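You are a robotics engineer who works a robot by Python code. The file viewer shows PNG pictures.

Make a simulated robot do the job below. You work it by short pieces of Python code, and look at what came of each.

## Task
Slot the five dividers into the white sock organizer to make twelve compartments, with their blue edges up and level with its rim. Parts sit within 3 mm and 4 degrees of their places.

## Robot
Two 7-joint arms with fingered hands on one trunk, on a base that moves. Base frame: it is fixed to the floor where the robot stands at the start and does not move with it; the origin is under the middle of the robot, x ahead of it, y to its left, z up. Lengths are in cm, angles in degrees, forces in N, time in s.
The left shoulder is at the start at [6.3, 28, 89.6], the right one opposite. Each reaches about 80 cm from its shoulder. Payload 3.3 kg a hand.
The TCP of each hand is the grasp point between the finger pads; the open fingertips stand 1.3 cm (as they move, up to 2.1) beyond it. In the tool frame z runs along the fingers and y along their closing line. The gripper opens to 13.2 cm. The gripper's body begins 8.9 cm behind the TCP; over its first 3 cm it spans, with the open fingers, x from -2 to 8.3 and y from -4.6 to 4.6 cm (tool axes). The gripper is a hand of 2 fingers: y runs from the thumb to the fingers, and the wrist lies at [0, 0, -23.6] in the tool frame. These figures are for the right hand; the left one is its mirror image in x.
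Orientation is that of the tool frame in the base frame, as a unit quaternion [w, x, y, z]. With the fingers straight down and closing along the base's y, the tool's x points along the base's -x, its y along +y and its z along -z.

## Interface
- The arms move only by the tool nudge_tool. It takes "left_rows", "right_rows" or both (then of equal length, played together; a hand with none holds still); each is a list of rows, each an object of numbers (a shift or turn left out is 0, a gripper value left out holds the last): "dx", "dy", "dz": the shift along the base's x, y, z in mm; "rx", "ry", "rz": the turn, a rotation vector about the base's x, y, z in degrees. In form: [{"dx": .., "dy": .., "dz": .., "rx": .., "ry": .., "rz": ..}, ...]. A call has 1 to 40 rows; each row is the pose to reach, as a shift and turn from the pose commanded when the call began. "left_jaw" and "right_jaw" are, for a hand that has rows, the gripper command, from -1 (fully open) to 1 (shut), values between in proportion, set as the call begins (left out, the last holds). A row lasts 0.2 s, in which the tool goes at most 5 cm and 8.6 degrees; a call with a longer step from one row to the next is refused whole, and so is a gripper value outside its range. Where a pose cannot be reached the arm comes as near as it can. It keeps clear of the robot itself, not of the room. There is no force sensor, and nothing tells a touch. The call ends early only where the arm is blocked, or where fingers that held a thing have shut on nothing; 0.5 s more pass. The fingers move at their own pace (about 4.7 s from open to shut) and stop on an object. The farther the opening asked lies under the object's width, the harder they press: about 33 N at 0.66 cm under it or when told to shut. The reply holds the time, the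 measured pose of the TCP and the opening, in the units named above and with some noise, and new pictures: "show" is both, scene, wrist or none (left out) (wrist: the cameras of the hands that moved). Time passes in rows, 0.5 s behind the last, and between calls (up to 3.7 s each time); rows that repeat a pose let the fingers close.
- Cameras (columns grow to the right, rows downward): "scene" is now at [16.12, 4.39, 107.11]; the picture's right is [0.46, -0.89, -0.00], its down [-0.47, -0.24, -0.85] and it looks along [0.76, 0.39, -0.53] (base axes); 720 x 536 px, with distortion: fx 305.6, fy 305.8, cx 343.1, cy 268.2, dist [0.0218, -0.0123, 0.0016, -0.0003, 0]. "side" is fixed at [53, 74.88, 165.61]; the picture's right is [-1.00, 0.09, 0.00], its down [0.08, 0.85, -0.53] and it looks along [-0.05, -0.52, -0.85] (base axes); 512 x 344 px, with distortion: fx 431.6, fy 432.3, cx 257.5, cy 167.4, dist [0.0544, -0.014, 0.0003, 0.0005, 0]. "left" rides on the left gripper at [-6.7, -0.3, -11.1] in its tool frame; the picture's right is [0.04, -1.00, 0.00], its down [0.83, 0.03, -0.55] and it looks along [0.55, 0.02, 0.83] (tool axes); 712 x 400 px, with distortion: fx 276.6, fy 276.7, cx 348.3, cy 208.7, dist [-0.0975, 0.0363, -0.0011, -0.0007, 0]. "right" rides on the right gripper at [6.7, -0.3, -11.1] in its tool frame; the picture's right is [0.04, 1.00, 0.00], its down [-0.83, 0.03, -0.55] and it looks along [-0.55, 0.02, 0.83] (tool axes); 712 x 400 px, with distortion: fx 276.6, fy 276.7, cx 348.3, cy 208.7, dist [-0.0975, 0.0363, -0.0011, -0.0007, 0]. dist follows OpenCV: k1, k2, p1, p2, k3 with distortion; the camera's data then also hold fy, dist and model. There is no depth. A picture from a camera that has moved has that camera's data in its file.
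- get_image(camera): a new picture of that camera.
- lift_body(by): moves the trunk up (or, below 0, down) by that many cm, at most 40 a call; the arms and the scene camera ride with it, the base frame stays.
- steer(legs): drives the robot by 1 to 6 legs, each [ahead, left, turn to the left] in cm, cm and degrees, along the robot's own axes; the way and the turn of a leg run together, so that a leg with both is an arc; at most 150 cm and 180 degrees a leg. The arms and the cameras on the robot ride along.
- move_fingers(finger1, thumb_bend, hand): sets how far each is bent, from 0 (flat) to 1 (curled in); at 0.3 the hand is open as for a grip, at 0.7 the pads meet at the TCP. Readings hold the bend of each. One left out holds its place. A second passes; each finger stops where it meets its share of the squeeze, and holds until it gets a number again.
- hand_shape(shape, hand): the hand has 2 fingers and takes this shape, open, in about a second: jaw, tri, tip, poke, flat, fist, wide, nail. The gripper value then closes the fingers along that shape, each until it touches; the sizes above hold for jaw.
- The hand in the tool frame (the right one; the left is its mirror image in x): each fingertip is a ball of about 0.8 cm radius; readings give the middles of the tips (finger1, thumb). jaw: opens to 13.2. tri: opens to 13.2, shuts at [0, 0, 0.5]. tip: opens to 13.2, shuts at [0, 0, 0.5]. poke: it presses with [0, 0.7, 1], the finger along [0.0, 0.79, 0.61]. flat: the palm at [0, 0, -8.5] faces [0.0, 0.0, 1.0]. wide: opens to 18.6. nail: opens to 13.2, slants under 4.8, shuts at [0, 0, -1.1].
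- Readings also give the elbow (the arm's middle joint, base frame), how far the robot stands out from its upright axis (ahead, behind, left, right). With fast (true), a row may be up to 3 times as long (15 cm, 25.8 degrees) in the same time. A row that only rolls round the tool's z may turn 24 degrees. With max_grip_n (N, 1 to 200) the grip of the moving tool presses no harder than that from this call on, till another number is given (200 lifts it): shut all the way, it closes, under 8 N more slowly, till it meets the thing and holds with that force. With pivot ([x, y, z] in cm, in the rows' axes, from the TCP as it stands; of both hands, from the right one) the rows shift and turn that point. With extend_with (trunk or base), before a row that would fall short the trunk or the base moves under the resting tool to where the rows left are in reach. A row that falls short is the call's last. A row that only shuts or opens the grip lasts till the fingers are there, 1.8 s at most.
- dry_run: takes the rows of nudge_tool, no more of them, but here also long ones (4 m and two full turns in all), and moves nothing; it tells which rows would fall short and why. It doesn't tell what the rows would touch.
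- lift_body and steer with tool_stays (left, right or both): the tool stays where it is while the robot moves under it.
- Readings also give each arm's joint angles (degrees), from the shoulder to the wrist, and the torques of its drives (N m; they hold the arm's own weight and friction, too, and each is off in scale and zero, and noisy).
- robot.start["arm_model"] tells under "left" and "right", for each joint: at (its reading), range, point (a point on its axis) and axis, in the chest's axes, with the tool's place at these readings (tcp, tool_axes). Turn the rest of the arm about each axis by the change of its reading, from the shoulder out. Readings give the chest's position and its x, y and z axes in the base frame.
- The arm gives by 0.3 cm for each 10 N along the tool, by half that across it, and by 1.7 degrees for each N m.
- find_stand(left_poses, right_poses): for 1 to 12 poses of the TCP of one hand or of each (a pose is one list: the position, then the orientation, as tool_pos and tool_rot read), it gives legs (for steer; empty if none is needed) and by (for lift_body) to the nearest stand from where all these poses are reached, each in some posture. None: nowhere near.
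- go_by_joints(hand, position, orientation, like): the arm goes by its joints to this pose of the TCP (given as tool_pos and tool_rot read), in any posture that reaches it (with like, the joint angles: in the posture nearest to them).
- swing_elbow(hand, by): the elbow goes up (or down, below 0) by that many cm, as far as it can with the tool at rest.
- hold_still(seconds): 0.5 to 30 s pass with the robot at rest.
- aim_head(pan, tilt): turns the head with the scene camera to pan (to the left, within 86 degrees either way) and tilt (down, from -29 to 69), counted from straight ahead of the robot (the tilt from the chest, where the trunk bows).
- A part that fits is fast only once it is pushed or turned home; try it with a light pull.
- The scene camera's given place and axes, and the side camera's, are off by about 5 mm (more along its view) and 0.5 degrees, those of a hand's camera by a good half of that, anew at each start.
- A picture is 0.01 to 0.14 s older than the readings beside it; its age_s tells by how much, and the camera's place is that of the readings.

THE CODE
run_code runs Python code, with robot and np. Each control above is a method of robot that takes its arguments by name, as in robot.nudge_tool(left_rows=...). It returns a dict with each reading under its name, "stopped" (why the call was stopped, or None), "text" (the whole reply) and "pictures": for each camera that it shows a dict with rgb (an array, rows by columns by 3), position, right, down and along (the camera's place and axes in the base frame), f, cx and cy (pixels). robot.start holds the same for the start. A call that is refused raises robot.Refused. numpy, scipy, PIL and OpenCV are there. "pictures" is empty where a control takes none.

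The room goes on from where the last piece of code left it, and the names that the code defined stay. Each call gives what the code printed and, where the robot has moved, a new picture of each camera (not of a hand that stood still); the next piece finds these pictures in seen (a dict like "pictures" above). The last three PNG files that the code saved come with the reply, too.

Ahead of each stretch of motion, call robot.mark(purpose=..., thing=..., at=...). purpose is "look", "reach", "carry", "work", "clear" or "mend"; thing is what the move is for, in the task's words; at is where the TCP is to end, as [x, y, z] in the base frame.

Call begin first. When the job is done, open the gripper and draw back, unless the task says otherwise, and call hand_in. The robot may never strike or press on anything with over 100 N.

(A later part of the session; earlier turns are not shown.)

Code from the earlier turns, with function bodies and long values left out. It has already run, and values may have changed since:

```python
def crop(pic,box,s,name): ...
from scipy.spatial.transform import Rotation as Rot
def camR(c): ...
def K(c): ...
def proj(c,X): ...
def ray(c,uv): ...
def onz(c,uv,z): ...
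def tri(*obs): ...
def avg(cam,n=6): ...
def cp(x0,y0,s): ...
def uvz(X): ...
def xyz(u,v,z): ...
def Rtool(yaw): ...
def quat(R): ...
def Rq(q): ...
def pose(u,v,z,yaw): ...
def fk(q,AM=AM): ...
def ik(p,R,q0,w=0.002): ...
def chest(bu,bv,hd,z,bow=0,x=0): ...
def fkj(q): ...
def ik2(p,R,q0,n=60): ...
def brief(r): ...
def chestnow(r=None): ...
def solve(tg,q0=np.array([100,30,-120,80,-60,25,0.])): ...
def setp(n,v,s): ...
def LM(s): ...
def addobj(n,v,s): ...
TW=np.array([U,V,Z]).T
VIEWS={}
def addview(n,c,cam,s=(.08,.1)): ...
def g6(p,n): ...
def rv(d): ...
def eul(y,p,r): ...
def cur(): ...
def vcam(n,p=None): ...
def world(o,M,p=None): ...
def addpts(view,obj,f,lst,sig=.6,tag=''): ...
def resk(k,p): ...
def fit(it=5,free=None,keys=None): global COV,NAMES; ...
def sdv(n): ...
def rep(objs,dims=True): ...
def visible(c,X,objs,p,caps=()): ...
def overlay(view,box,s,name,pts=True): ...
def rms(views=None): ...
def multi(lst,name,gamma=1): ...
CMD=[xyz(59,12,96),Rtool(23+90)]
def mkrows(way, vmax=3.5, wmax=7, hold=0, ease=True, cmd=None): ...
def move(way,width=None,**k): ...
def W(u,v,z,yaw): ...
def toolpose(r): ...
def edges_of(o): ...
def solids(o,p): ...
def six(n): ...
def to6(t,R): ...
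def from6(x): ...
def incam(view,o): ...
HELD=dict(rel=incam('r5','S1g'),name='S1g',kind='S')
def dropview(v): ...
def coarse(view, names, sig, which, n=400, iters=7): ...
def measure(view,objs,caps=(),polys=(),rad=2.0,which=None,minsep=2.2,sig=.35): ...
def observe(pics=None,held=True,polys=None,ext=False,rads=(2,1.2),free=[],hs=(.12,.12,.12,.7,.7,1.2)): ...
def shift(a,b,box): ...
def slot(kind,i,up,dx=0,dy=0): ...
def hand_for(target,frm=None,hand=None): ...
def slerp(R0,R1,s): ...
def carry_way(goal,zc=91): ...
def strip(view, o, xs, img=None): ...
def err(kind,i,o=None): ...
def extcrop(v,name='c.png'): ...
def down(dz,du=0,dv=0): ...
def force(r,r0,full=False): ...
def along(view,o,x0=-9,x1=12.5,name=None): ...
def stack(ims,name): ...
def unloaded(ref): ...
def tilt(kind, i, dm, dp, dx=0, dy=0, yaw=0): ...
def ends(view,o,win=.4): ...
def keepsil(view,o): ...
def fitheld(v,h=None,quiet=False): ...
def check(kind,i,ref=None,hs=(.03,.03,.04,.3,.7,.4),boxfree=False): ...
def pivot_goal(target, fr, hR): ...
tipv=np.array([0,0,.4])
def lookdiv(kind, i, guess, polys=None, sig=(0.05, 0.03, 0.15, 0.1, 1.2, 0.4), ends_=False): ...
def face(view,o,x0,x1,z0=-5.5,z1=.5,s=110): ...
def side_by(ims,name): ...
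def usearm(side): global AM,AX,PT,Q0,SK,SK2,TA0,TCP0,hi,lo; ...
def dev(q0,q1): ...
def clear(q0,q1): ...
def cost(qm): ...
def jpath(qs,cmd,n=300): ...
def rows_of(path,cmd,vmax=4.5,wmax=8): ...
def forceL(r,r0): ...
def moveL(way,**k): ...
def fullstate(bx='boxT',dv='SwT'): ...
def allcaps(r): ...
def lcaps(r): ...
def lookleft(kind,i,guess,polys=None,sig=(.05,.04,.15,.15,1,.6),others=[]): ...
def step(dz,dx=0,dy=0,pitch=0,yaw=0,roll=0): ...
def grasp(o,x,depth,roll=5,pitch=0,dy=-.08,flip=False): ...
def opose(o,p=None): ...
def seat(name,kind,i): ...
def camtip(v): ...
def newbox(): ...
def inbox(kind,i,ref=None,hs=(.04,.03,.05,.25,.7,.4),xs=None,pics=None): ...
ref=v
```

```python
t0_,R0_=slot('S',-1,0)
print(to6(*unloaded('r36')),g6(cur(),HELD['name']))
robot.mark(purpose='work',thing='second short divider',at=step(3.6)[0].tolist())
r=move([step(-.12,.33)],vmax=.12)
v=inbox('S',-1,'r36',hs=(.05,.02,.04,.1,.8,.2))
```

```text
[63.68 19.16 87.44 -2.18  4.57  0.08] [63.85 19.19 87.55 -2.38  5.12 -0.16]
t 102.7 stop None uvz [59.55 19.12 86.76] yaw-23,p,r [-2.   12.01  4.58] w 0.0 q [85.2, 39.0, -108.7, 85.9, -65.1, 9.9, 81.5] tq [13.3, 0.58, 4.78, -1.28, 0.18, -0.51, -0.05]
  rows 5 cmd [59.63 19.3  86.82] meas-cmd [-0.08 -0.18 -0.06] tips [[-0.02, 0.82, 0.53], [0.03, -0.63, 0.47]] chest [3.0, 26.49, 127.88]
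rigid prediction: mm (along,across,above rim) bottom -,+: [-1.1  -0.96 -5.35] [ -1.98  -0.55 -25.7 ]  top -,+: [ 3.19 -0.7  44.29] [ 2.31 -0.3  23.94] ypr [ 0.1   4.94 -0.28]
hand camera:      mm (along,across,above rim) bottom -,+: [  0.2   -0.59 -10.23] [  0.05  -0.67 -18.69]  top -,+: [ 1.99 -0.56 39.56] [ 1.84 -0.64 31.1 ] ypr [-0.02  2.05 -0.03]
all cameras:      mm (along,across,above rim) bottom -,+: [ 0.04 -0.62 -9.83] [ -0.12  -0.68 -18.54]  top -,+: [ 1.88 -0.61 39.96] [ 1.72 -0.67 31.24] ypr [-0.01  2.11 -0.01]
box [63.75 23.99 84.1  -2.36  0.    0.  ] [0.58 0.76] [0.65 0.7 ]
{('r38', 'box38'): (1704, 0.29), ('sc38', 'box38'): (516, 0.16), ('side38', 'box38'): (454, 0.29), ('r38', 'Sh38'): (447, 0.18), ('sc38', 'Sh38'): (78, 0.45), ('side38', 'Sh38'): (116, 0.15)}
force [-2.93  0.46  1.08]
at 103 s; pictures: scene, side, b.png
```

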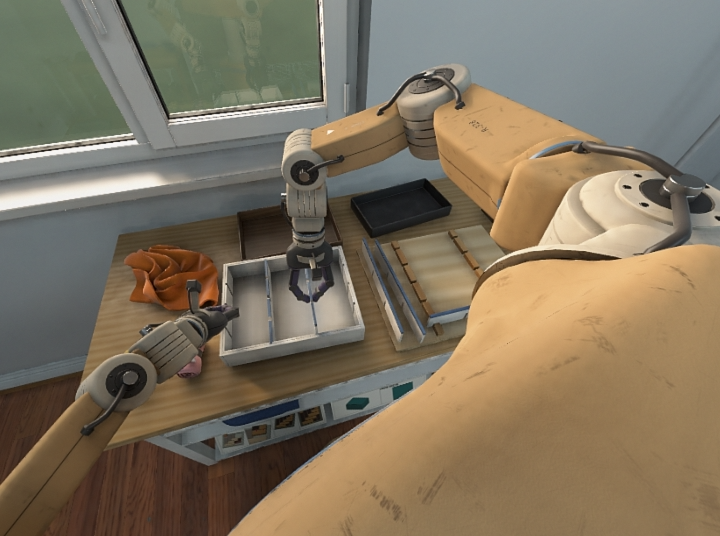

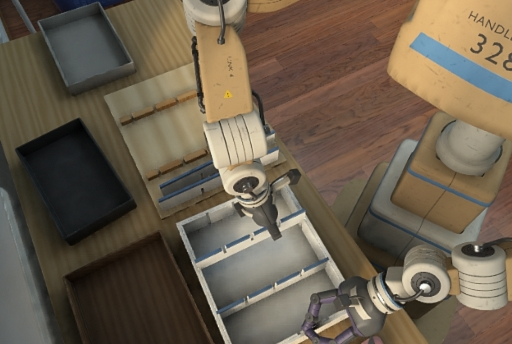

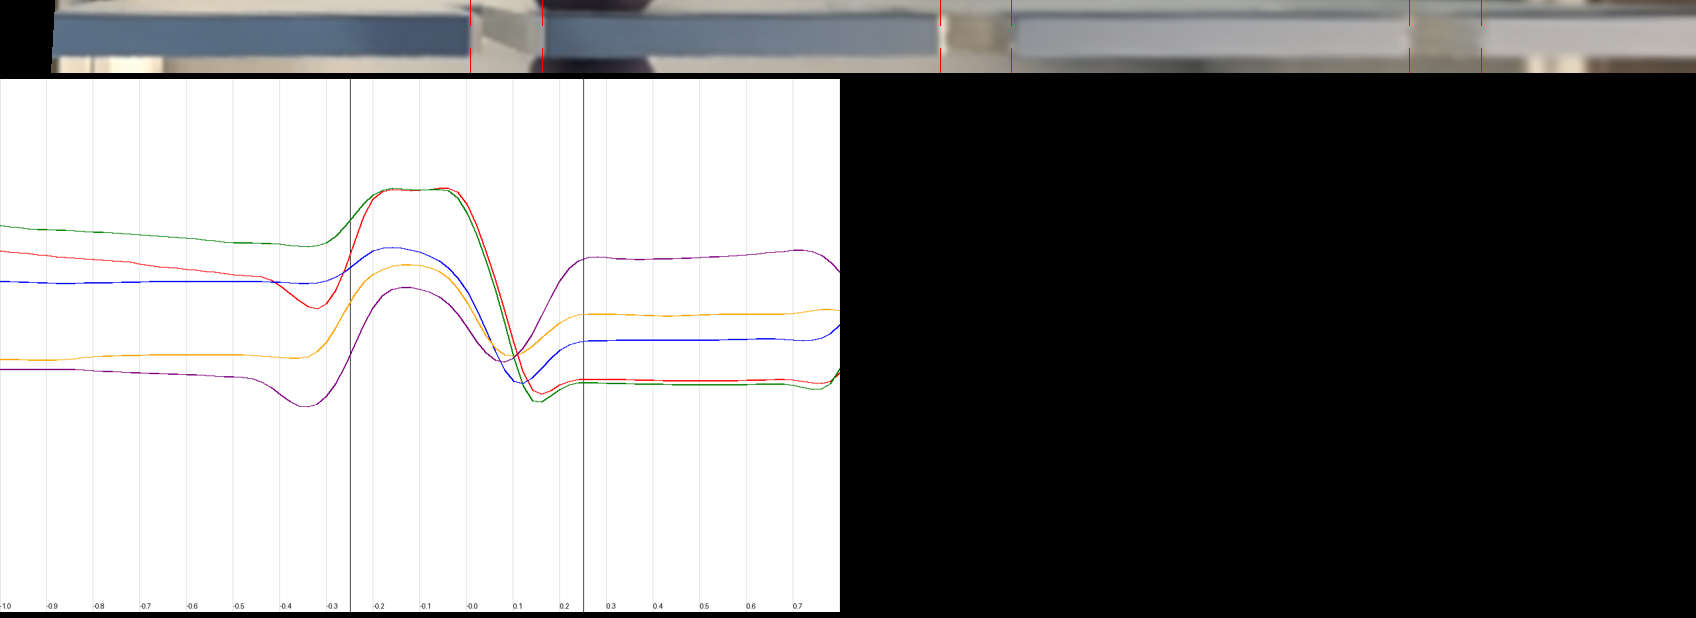

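```python
import inspect
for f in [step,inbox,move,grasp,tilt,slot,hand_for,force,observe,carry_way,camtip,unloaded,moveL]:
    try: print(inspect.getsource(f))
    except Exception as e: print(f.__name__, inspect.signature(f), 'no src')
v=inbox('S',-1,'r36')
print(v)
```

```text
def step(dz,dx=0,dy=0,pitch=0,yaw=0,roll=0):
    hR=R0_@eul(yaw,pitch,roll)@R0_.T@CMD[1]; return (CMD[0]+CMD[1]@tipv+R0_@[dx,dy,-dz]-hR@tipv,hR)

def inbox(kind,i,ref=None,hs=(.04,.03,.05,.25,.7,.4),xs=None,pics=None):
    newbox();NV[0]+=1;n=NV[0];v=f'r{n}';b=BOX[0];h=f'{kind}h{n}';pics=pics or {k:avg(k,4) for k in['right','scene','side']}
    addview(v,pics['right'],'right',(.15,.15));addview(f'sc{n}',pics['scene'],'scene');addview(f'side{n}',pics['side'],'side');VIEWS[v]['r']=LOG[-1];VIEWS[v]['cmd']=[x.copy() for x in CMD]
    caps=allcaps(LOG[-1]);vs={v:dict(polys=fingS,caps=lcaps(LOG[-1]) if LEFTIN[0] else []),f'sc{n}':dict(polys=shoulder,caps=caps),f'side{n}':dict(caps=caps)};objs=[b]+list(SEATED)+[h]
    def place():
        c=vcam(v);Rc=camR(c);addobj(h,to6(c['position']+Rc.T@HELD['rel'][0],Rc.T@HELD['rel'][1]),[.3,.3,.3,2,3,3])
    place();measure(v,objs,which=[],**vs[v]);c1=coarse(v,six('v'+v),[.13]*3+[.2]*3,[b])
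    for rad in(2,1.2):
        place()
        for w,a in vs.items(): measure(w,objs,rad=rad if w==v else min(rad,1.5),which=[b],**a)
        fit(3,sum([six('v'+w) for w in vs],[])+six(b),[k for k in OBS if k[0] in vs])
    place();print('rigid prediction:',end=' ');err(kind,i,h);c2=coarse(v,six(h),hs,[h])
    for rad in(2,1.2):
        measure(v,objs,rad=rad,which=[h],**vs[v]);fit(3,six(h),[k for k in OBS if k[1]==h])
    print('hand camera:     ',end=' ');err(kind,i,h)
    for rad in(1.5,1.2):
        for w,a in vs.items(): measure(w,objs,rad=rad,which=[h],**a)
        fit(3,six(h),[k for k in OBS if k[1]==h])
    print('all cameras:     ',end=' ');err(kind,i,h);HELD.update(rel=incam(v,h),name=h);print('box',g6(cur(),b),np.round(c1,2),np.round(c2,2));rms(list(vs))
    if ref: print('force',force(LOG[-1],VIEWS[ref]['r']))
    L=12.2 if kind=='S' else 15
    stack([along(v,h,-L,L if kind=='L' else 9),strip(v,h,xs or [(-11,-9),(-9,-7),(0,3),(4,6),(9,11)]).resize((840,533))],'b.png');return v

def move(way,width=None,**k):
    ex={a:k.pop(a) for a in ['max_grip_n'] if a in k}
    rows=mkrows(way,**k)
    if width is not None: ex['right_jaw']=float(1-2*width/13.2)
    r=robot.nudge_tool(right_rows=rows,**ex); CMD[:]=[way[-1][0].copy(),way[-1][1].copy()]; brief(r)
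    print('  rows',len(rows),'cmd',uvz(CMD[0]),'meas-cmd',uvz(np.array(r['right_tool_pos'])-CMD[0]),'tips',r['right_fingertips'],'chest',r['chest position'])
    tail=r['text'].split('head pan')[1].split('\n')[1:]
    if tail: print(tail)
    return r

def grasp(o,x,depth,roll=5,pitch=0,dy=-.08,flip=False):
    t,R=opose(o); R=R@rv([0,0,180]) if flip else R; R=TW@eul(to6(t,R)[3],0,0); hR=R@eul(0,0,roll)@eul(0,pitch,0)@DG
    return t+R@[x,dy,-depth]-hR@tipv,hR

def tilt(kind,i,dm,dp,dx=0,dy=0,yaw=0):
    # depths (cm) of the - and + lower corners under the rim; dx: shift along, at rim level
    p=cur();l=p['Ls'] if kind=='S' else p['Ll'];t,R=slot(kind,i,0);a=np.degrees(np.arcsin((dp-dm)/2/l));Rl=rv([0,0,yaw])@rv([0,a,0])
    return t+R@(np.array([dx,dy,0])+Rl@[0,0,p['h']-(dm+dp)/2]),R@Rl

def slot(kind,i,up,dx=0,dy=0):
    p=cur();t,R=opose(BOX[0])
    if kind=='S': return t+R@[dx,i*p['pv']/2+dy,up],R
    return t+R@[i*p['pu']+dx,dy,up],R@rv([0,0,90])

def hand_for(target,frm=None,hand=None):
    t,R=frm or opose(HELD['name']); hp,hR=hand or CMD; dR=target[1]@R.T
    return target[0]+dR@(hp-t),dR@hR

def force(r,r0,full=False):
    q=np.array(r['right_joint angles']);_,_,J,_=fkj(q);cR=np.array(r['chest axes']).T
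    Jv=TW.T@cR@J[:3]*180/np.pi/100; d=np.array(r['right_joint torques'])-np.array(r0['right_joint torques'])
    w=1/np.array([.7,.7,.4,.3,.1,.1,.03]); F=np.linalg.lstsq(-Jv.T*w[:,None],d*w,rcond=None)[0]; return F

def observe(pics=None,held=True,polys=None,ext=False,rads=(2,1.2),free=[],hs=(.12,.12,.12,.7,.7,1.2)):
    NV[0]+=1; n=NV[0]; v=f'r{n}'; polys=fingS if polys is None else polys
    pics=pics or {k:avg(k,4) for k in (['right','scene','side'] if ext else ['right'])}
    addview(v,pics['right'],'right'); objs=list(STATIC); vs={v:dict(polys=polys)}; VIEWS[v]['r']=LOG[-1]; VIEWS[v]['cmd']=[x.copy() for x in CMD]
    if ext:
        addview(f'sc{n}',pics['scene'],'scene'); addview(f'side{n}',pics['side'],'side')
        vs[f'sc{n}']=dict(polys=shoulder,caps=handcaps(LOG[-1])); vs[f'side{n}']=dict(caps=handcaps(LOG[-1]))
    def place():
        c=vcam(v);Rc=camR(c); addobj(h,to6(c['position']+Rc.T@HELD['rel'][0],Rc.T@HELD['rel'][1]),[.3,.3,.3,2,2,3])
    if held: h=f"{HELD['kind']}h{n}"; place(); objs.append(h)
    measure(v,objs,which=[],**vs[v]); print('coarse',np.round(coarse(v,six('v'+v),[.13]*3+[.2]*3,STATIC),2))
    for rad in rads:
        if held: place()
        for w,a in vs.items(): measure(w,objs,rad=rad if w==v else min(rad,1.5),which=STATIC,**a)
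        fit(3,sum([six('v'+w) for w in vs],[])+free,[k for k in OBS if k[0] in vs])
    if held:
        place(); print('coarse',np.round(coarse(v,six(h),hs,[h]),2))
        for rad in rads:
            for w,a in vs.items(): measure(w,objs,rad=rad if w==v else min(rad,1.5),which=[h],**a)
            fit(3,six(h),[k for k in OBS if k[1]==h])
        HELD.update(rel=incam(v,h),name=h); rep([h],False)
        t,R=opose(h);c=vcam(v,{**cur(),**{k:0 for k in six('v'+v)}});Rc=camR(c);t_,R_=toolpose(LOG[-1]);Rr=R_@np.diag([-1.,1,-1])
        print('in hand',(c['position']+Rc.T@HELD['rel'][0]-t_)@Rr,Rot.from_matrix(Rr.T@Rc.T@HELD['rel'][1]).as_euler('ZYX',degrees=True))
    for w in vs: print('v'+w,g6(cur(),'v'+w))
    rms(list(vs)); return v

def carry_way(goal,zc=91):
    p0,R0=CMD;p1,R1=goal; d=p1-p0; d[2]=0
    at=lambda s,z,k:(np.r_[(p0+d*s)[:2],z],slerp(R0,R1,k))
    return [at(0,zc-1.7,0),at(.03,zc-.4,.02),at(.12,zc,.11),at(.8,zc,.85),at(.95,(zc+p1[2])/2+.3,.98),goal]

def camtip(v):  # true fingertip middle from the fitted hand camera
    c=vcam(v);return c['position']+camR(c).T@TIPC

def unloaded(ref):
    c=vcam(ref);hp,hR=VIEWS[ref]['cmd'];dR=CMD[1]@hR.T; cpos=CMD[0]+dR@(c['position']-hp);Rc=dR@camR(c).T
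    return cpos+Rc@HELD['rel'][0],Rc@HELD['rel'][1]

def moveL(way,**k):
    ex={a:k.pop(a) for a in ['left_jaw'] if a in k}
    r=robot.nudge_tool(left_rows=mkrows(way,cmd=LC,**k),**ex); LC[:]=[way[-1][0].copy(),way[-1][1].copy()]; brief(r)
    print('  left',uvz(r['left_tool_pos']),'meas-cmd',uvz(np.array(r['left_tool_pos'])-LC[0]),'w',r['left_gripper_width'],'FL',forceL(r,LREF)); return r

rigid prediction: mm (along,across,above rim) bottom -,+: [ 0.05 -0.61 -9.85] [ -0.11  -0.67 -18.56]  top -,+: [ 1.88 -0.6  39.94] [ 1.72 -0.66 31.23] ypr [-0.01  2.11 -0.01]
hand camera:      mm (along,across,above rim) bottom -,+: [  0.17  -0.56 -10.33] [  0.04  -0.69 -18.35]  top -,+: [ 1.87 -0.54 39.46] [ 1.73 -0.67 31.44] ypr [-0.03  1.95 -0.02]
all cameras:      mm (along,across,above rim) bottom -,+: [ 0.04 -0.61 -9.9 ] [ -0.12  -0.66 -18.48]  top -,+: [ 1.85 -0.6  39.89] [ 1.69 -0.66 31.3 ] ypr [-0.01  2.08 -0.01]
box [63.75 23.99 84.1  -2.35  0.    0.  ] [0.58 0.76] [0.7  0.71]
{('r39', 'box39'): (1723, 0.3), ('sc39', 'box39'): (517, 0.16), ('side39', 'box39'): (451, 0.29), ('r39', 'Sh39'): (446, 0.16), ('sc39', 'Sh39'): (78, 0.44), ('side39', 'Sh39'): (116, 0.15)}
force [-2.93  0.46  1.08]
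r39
at 103 s; pictures: b.png
```

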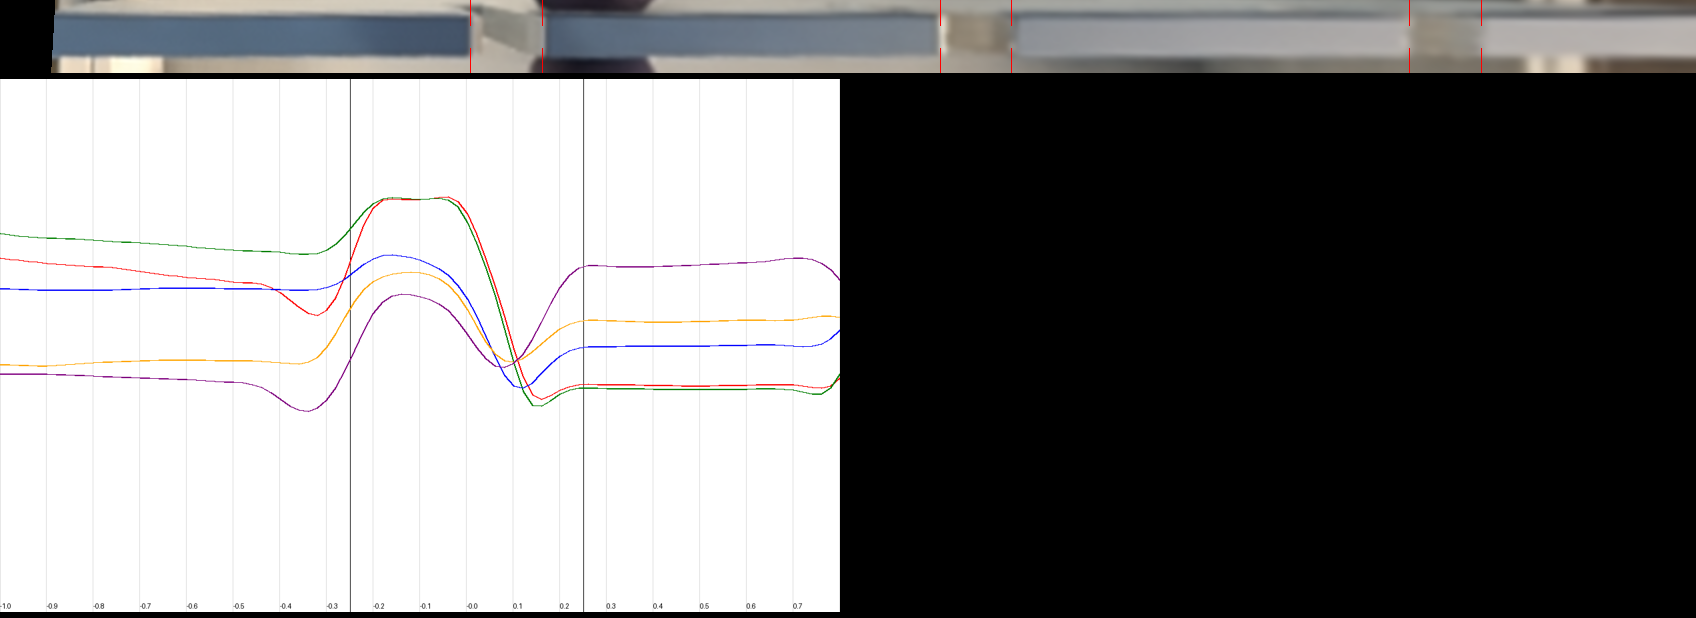

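```python
from PIL import Image
for k in ['right','scene','side']:
    p=robot.get_image(camera=k)['pictures'][k]
    im=Image.fromarray(np.asarray(p['rgb']).astype(np.uint8)); im.resize((im.width*2,im.height*2),Image.LANCZOS).save(f'{k}.png')
print(err.__doc__)
t,R=unloaded('r36'); addobj('Stmp',to6(t,R),[1]*6); err('S',-1,'Stmp')
```

```text
None
mm (along,across,above rim) bottom -,+: [  2.08  -0.06 -10.19] [  1.97   0.1  -17.26]  top -,+: [ 3.57 -0.36 39.6 ] [ 3.46 -0.21 32.54] ypr [0.04 1.71 0.35]
at 103 s; pictures: right.png, scene.png, side.png
```

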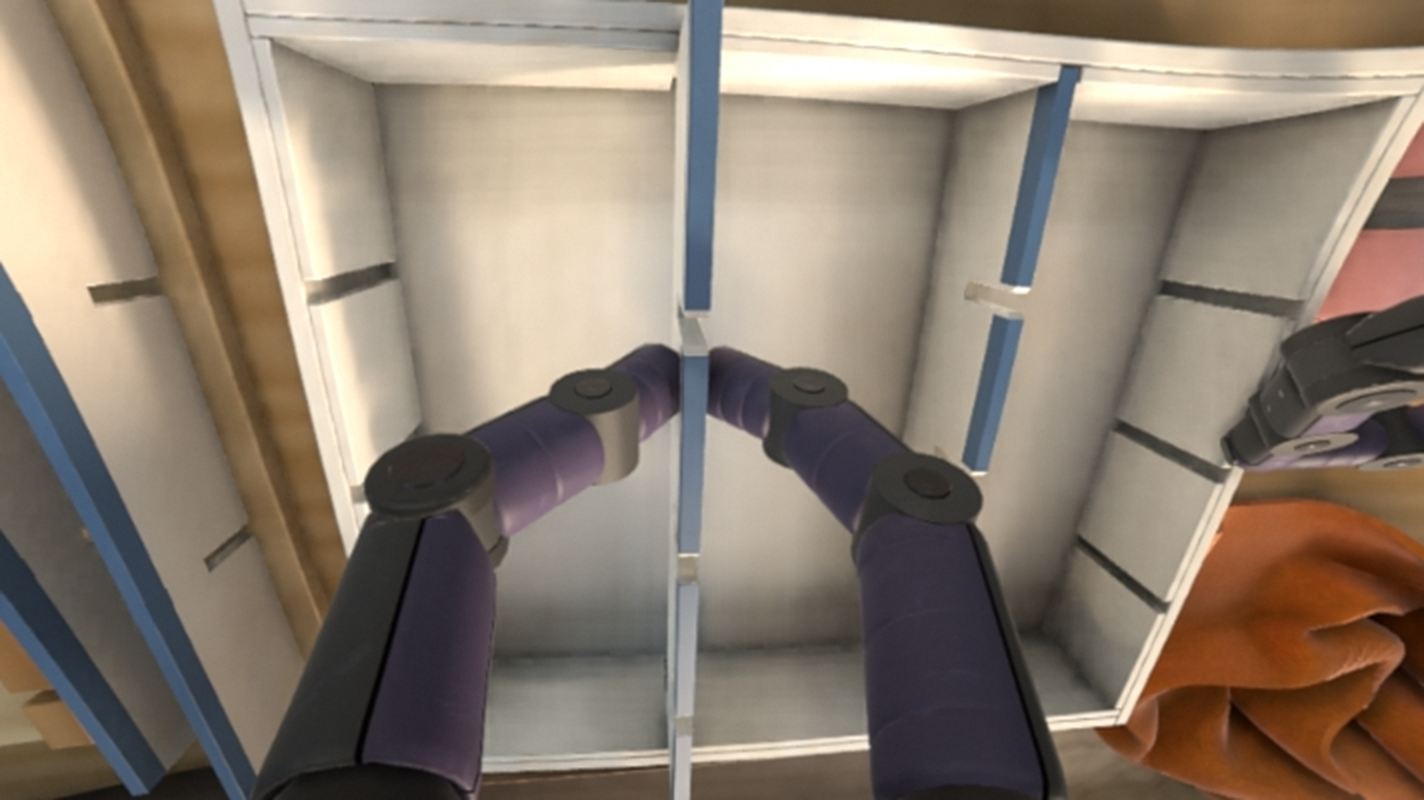

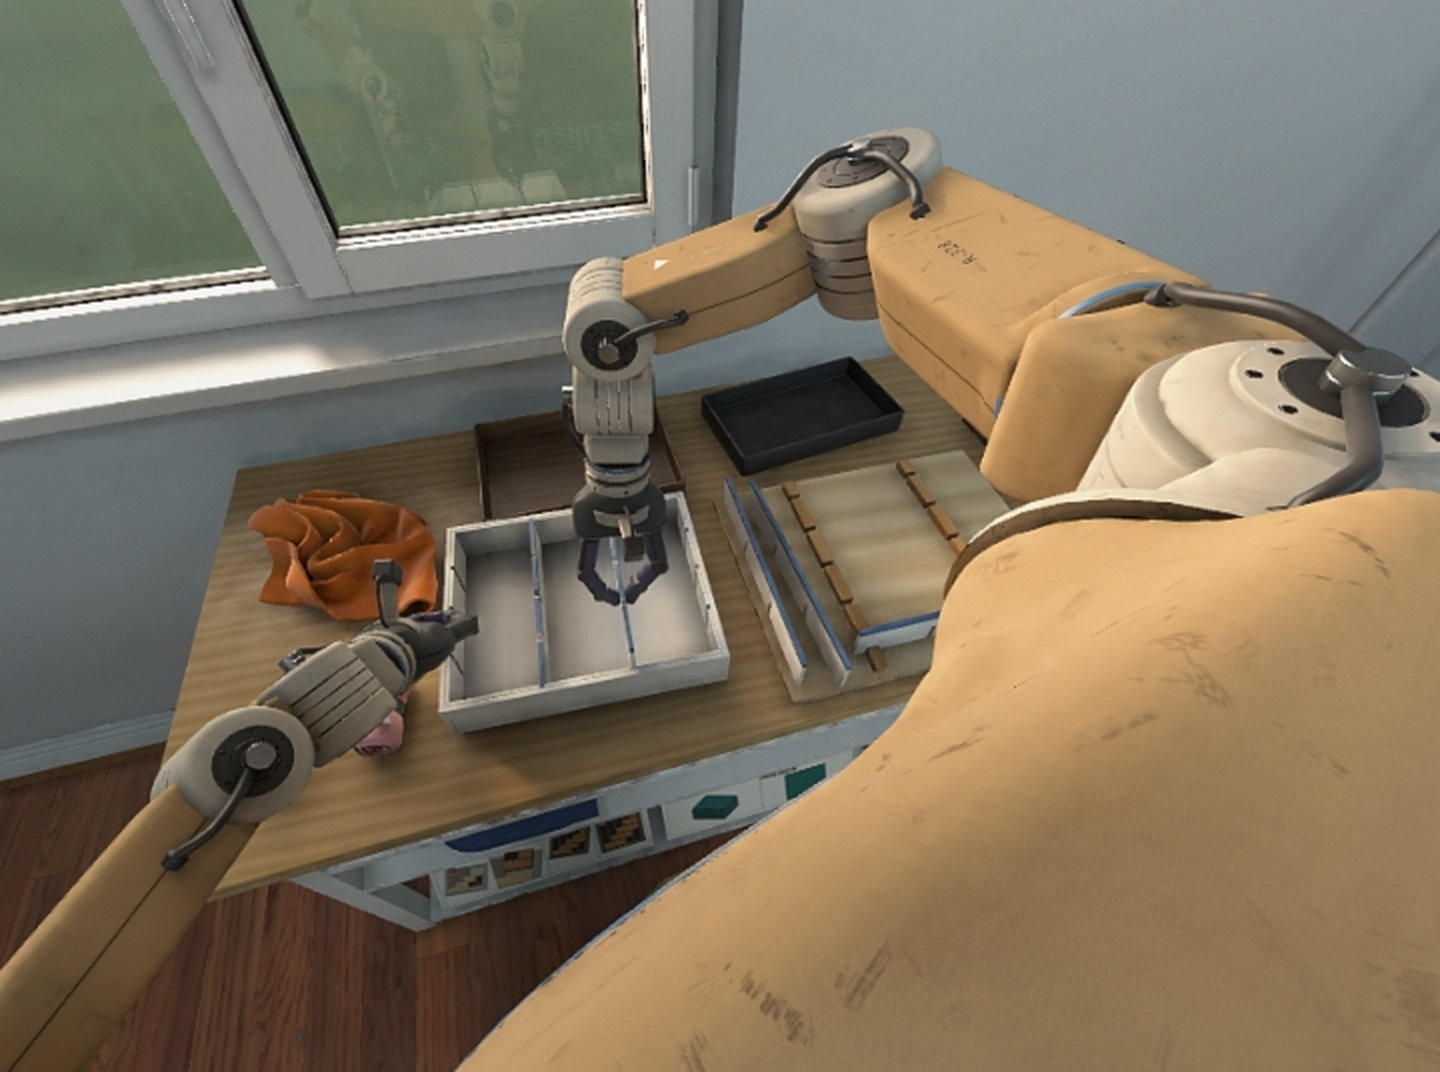

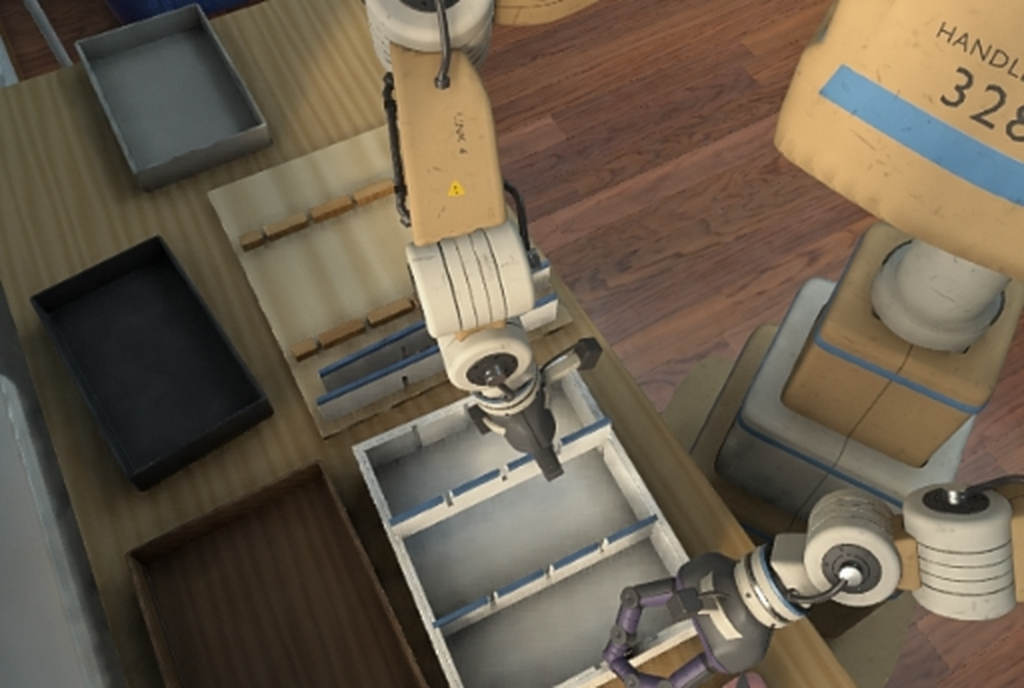

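```python
for n in range(32,40):
    try:
        t,R=incam(f'r{n}',f'Sh{n}'); t1,R1=incam('r39','Sh39')
        print(n,(t-t1)@R1,Rot.from_matrix(R1.T@R).as_euler('ZYX',degrees=True),'cmd',uvz(VIEWS[f'r{n}']['cmd'][0]),'tip',camtip(f'r{n}')@TW, 'F',force(VIEWS[f'r{n}']['r'],VIEWS['r36']['r']))
        err('S',-1,f'Sh{n}')
    except Exception as e: print(n,repr(e))
```

```text
32 [-0.02 -0.    0.15] [-0.18 -1.28 -0.39] cmd [59.44 19.11 89.23] tip [59.34 19.27 89.01] F [-0.05  0.46 -1.02]
mm (along,across,above rim) bottom -,+: [-0.91 -1.65 16.81] [-1.2   0.53  5.35]  top -,+: [ 1.51 -1.79 66.58] [ 1.22  0.39 55.11] ypr [0.53 2.78 0.19]
33 KeyError('r33')
34 [-0.01  0.    0.11] [-0.18 -1.42 -0.47] cmd [59.44 19.11 89.23] tip [59.35 19.2  88.97] F [-0.05  0.46 -1.02]
mm (along,across,above rim) bottom -,+: [-0.56 -2.34 15.64] [-0.81 -0.02  4.96]  top -,+: [ 1.7  -2.5  65.41] [ 1.44 -0.18 54.73] ypr [0.56 2.59 0.22]
35 [-0.01 -0.01  0.13] [-0.16 -1.25 -0.34] cmd [59.47 19.28 88.9 ] tip [59.4  19.36 88.57] F [ 0.04  0.13 -0.27]
mm (along,across,above rim) bottom -,+: [-0.28  0.09 12.27] [-0.56 -0.76  0.8 ]  top -,+: [ 2.14  0.07 62.03] [ 1.86 -0.78 50.56] ypr [-0.21  2.78  0.01]
36 [-0.01 -0.    0.12] [-0.1  -1.35 -0.35] cmd [59.45 19.3  87.78] tip [59.41 19.34 87.46] F [0. 0. 0.]
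mm (along,across,above rim) bottom -,+: [-0.19 -0.17  0.89] [ -0.45  -0.7  -10.32]  top -,+: [ 2.18 -0.2  50.65] [ 1.91 -0.74 39.44] ypr [-0.13  2.72  0.04]
37 [ 0.1   0.01 -0.15] [ 0.11  2.86 -0.28] cmd [59.3  19.32 86.7 ] tip [59.43 19.4  86.54] F [4.87 0.03 1.77]
mm (along,across,above rim) bottom -,+: [-1.07  0.18 -4.55] [ -2.01   0.08 -25.65]  top -,+: [ 3.38  0.32 45.07] [ 2.44  0.22 23.98] ypr [-0.03  5.12 -0.16]
38 [ 0. -0. -0.] [0.   0.03 0.  ] cmd [59.63 19.3  86.82] tip [59.41 19.31 86.49] F [-2.93  0.46  1.08]
mm (along,across,above rim) bottom -,+: [ 0.04 -0.61 -9.83] [ -0.12  -0.69 -18.54]  top -,+: [ 1.87 -0.6  39.96] [ 1.71 -0.68 31.24] ypr [-0.02  2.11 -0.01]
39 [0. 0. 0.] [0. 0. 0.] cmd [59.63 19.3  86.82] tip [59.41 19.31 86.49] F [-2.93  0.46  1.08]
mm (along,across,above rim) bottom -,+: [ 0.04 -0.61 -9.9 ] [ -0.12  -0.66 -18.48]  top -,+: [ 1.85 -0.6  39.89] [ 1.69 -0.66 31.3 ] ypr [-0.01  2.08 -0.01]
at 103 s; pictures: none, as the robot has not moved
```

```python
g=step(.65,dx=-.2,dy=.02,pitch=-1.3)
robot.mark(purpose='work',thing='second short divider',at=[float(x) for x in g[0]])
r=move([step(.5,dx=-.1,dy=.02,pitch=-1.0),g],vmax=.3)
v=inbox('S',-1,'r36',hs=(.08,.03,.12,.25,1.6,.4))
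```

```text
t 103.8 stop None uvz [59.41 19.28 86.1 ] yaw-23,p,r [-1.85 10.71  4.58] w 0.0 q [84.3, 39.1, -108.7, 87.0, -64.1, 7.6, 82.1] tq [13.49, 0.48, 5.1, -0.9, 0.31, -0.57, 0.02]
  rows 5 cmd [59.42 19.33 86.17] meas-cmd [-0.01 -0.05 -0.07] tips [[-0.02, 0.82, 0.53], [0.03, -0.63, 0.47]] chest [3.0, 26.49, 127.88]
rigid prediction: mm (along,across,above rim) bottom -,+: [ -0.09  -0.07 -18.12] [ -0.11   0.15 -21.66]  top -,+: [ 0.66 -0.18 31.7 ] [ 0.63  0.03 28.16] ypr [0.05 0.86 0.13]
hand camera:      mm (along,across,above rim) bottom -,+: [  0.87   0.1  -19.79] [  0.86  -0.73 -17.99]  top -,+: [ 0.49  0.18 30.03] [ 0.48 -0.66 31.83] ypr [-0.2  -0.44 -0.08]
all cameras:      mm (along,across,above rim) bottom -,+: [  0.66   0.06 -19.31] [  0.66  -0.68 -18.16]  top -,+: [ 0.42  0.11 30.51] [ 0.42 -0.62 31.66] ypr [-0.18 -0.28 -0.06]
box [63.75 23.99 84.1  -2.35  0.    0.  ] [0.7  0.76] [0.69 0.71]
{('r40', 'box40'): (1764, 0.33), ('sc40', 'box40'): (518, 0.16), ('side40', 'box40'): (465, 0.29), ('r40', 'Sh40'): (464, 0.18), ('sc40', 'Sh40'): (75, 0.3), ('side40', 'Sh40'): (117, 0.15)}
force [-3.01 -0.06  1.21]
at 104 s; pictures: scene, right, side, b.png
```

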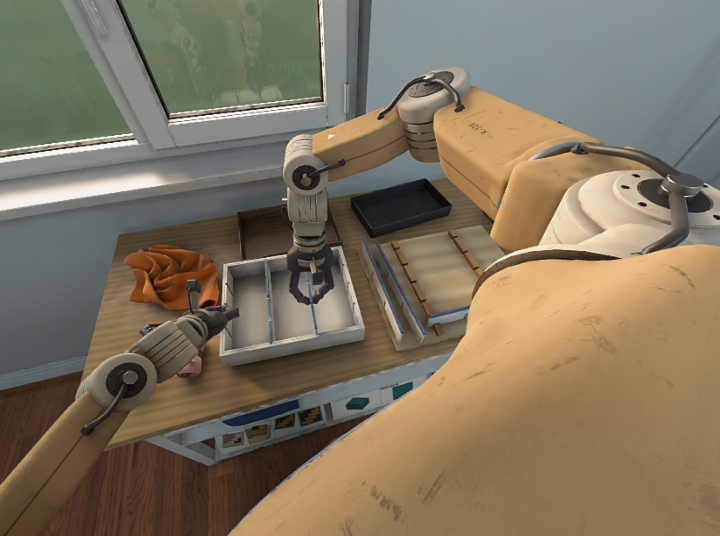

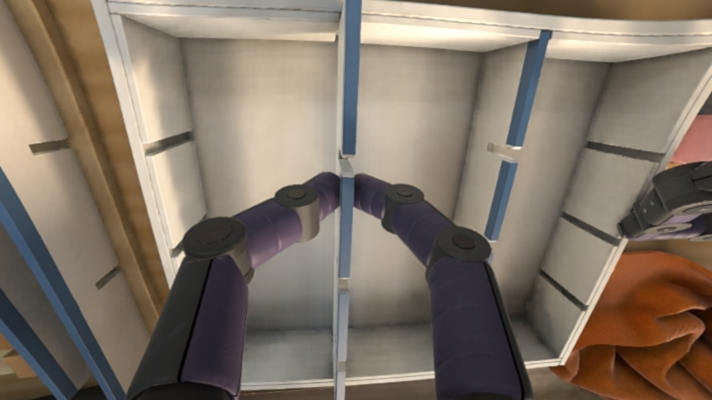

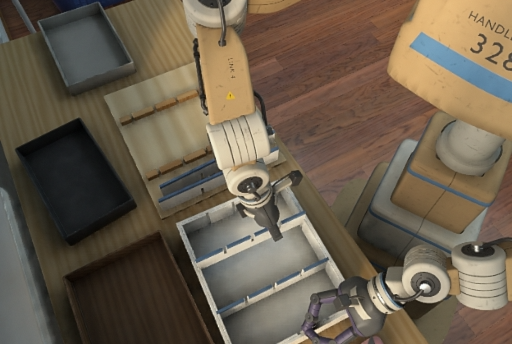

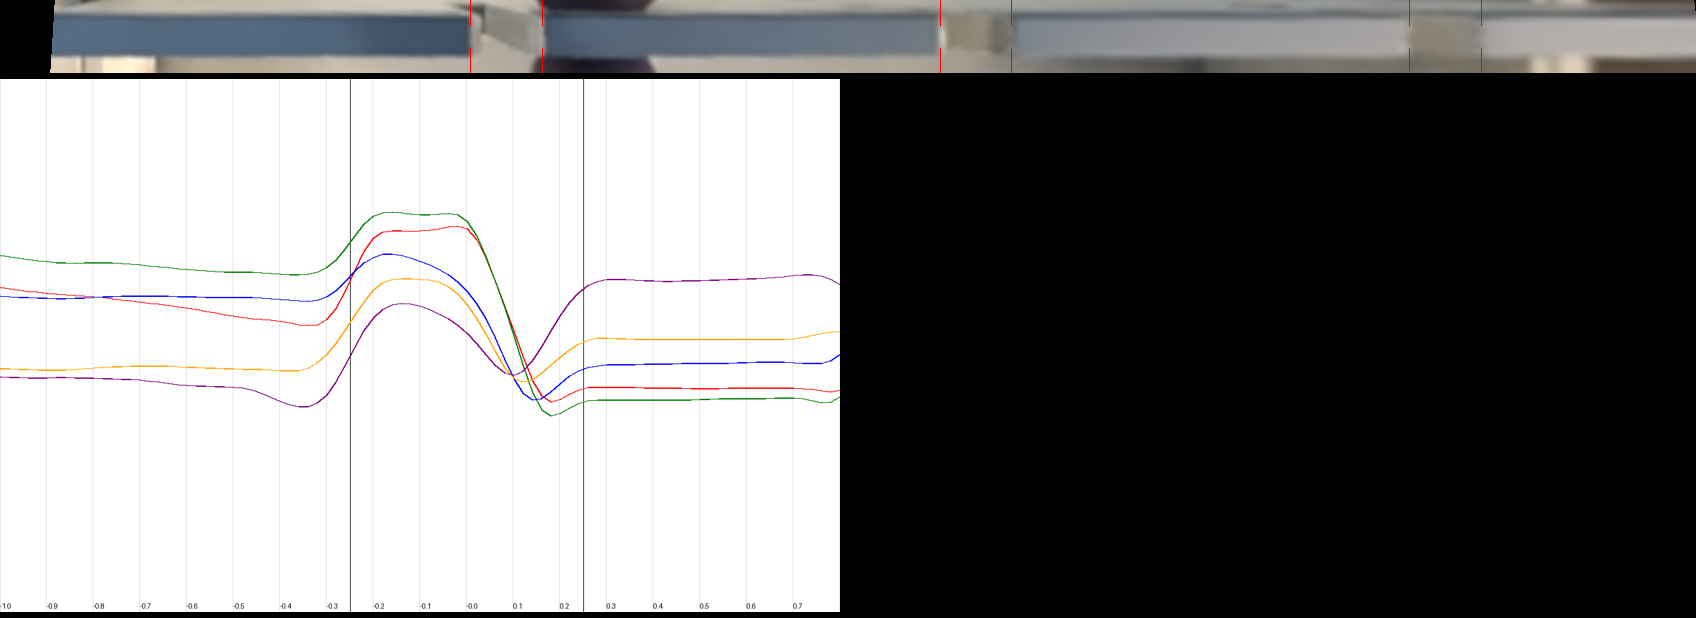

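```python
print('tip',camtip(v)@TW,'cmd tip',(CMD[0]+CMD[1]@tipv)@TW)
g=step(.5,dx=-.155)
r=move([step(.1,dx=-.155),g],vmax=.2)
v=inbox('S',-1,'r36',hs=(.08,.03,.12,.25,1.6,.4));print('tip',camtip(v)@TW,'cmd tip',(CMD[0]+CMD[1]@tipv)@TW)
```

```text
tip [59.33 19.37 85.83] cmd tip [59.35 19.37 85.78]
t 104.9 stop None uvz [59.31 19.2  85.71] yaw-23,p,r [-1.85 10.71  4.58] w 0.0 q [83.7, 38.8, -108.7, 86.6, -63.7, 7.2, 82.0] tq [13.35, 0.89, 4.96, -0.76, 0.23, -0.51, 0.02]
  rows 5 cmd [59.26 19.34 85.67] meas-cmd [ 0.04 -0.13  0.04] tips [[-0.02, 0.82, 0.53], [-0.02, -0.7, 0.38]] chest [3.0, 26.49, 127.88]
rigid prediction: mm (along,across,above rim) bottom -,+: [  0.18   0.22 -23.73] [  0.18  -0.5  -22.36]  top -,+: [-0.11  0.24 26.09] [-0.11 -0.49 27.46] ypr [-0.18 -0.33 -0.01]
hand camera:      mm (along,across,above rim) bottom -,+: [  1.46   0.13 -26.57] [  1.35  -0.08 -19.51]  top -,+: [-0.03  0.02 23.23] [-0.14 -0.19 30.29] ypr [-0.05 -1.71  0.13]
all cameras:      mm (along,across,above rim) bottom -,+: [  0.96   0.02 -25.5 ] [  0.9    0.   -19.88]  top -,+: [-0.22 -0.12 24.3 ] [-0.29 -0.14 29.93] ypr [-0.01 -1.36  0.16]
box [63.75 23.99 84.1  -2.35  0.    0.  ] [0.67 0.75] [0.64 0.71]
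{('r41', 'box41'): (1737, 0.32), ('sc41', 'box41'): (521, 0.16), ('side41', 'box41'): (465, 0.29), ('r41', 'Sh41'): (448, 0.18), ('sc41', 'Sh41'): (70, 0.32), ('side41', 'Sh41'): (123, 0.17)}
force [-2.7   0.19  1.21]
tip [59.28 19.39 85.39] cmd tip [59.19 19.37 85.28]
at 105 s; pictures: scene, right, side, b.png
```

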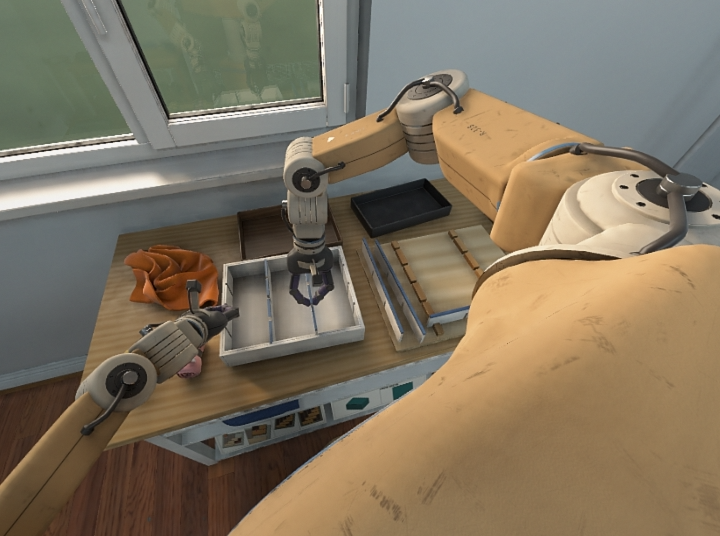

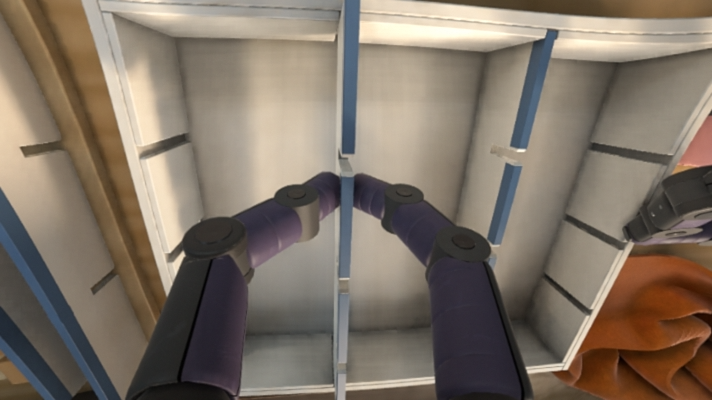

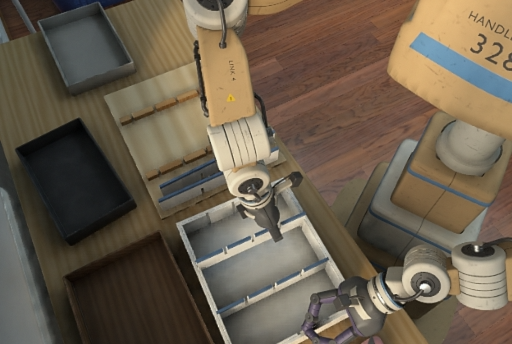

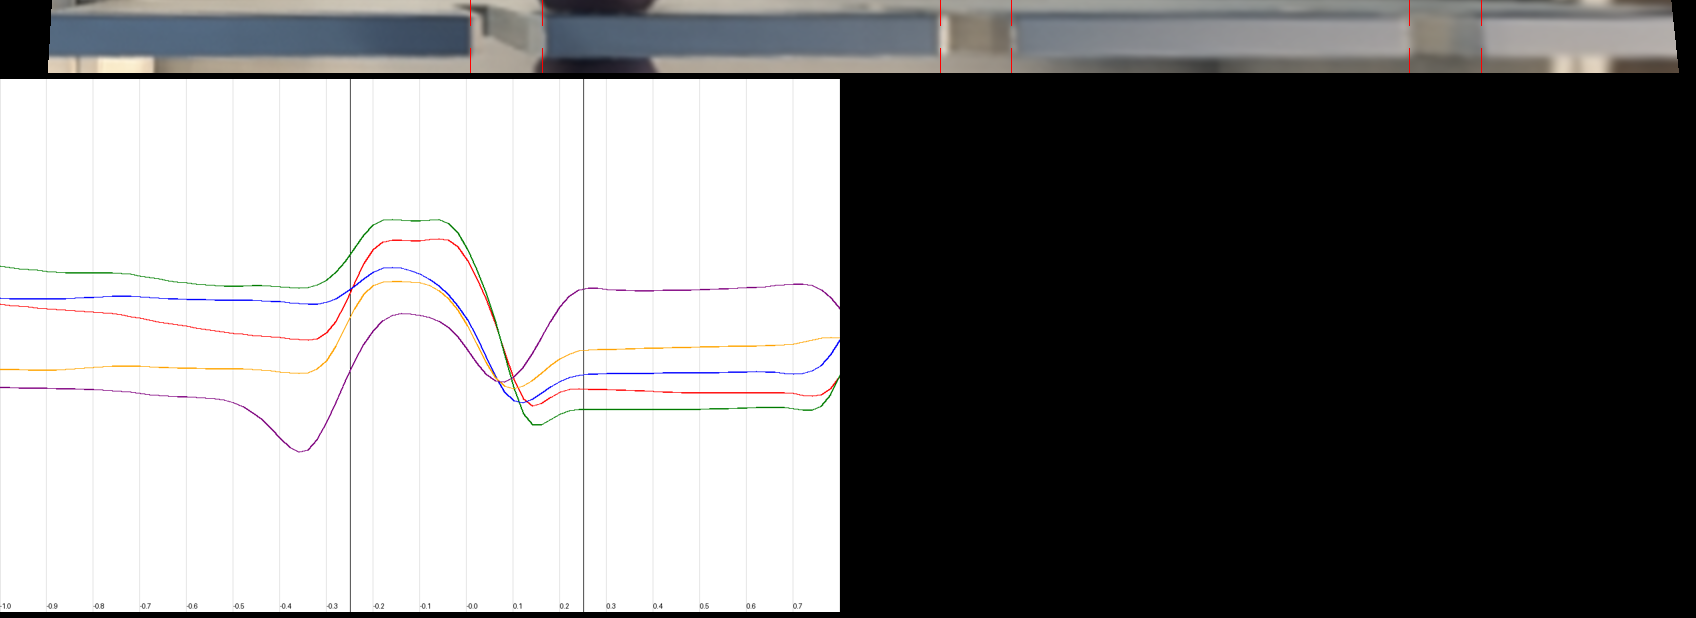

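```python
def play(poses,width=None,**ex):
    rows=[dict(zip(['dx','dy','dz','rx','ry','rz'],map(float,np.r_[(p-CMD[0])*10,Rot.from_matrix(R@CMD[1].T).as_rotvec(degrees=True)]))) for p,R in poses]
    if width is not None: ex['right_jaw']=float(1-2*width/13.2)
    r=robot.nudge_tool(right_rows=rows,**ex); CMD[:]=[poses[-1][0].copy(),poses[-1][1].copy()]; brief(r)
    print('  rows',len(rows),'cmd',uvz(CMD[0]),'meas-cmd',uvz(np.array(r['right_tool_pos'])-CMD[0]))
    tail=r['text'].split('head pan')[1].split('\n')[1:]
    if tail: print(tail)
    return r
seq=[(0,-.13),(.03,-.23),(.17,-.09),(.28,.04),(.42,-.09),(.53,-.23),(.67,-.09),(.78,.04),(.92,-.09),(1.0,-.17)]
r=play([step(dz,dx=dx) for dz,dx in seq])
v=inbox('S',-1,'r36',hs=(.08,.03,.12,.25,2.2,.4));print('tip',camtip(v)@TW,'cmd tip',(CMD[0]+CMD[1]@tipv)@TW)
```

```text
t 107.1 stop None uvz [59.1  19.22 84.75] yaw-23,p,r [-1.95 10.69  4.68] w 0.0 q [82.4, 38.5, -108.8, 85.8, -62.7, 6.4, 81.6] tq [10.62, -0.05, 4.86, 1.71, 0.12, 0.99, -0.02]
  rows 10 cmd [59.09 19.34 84.67] meas-cmd [ 0.   -0.13  0.08]
rigid prediction: mm (along,across,above rim) bottom -,+: [  0.24  -0.09 -34.97] [  0.17  -0.17 -29.28]  top -,+: [-0.96 -0.28 14.83] [-1.03 -0.36 20.53] ypr [-0.02 -1.38  0.22]
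hand camera:      mm (along,across,above rim) bottom -,+: [  0.13  -0.12 -34.33] [  0.11  -0.   -31.78]  top -,+: [-0.41 -0.35 15.49] [-0.42 -0.24 18.04] ypr [ 0.03 -0.62  0.27]
all cameras:      mm (along,across,above rim) bottom -,+: [ -0.05  -0.18 -33.91] [ -0.06   0.01 -31.93]  top -,+: [-0.47 -0.4  15.9 ] [-0.47 -0.21 17.89] ypr [ 0.05 -0.48  0.26]
box [63.75 23.99 84.1  -2.35  0.    0.  ] [0.55 0.75] [0.7  0.73]
{('r42', 'box42'): (1520, 0.3), ('sc42', 'box42'): (531, 0.16), ('side42', 'box42'): (455, 0.29), ('r42', 'Sh42'): (459, 0.16), ('sc42', 'Sh42'): (64, 0.3), ('side42', 'Sh42'): (113, 0.15)}
force [ 3.95 -0.74  1.92]
tip [59.2  19.37 84.45] cmd tip [59.02 19.38 84.28]
at 107 s; pictures: scene, right, side, b.png
```

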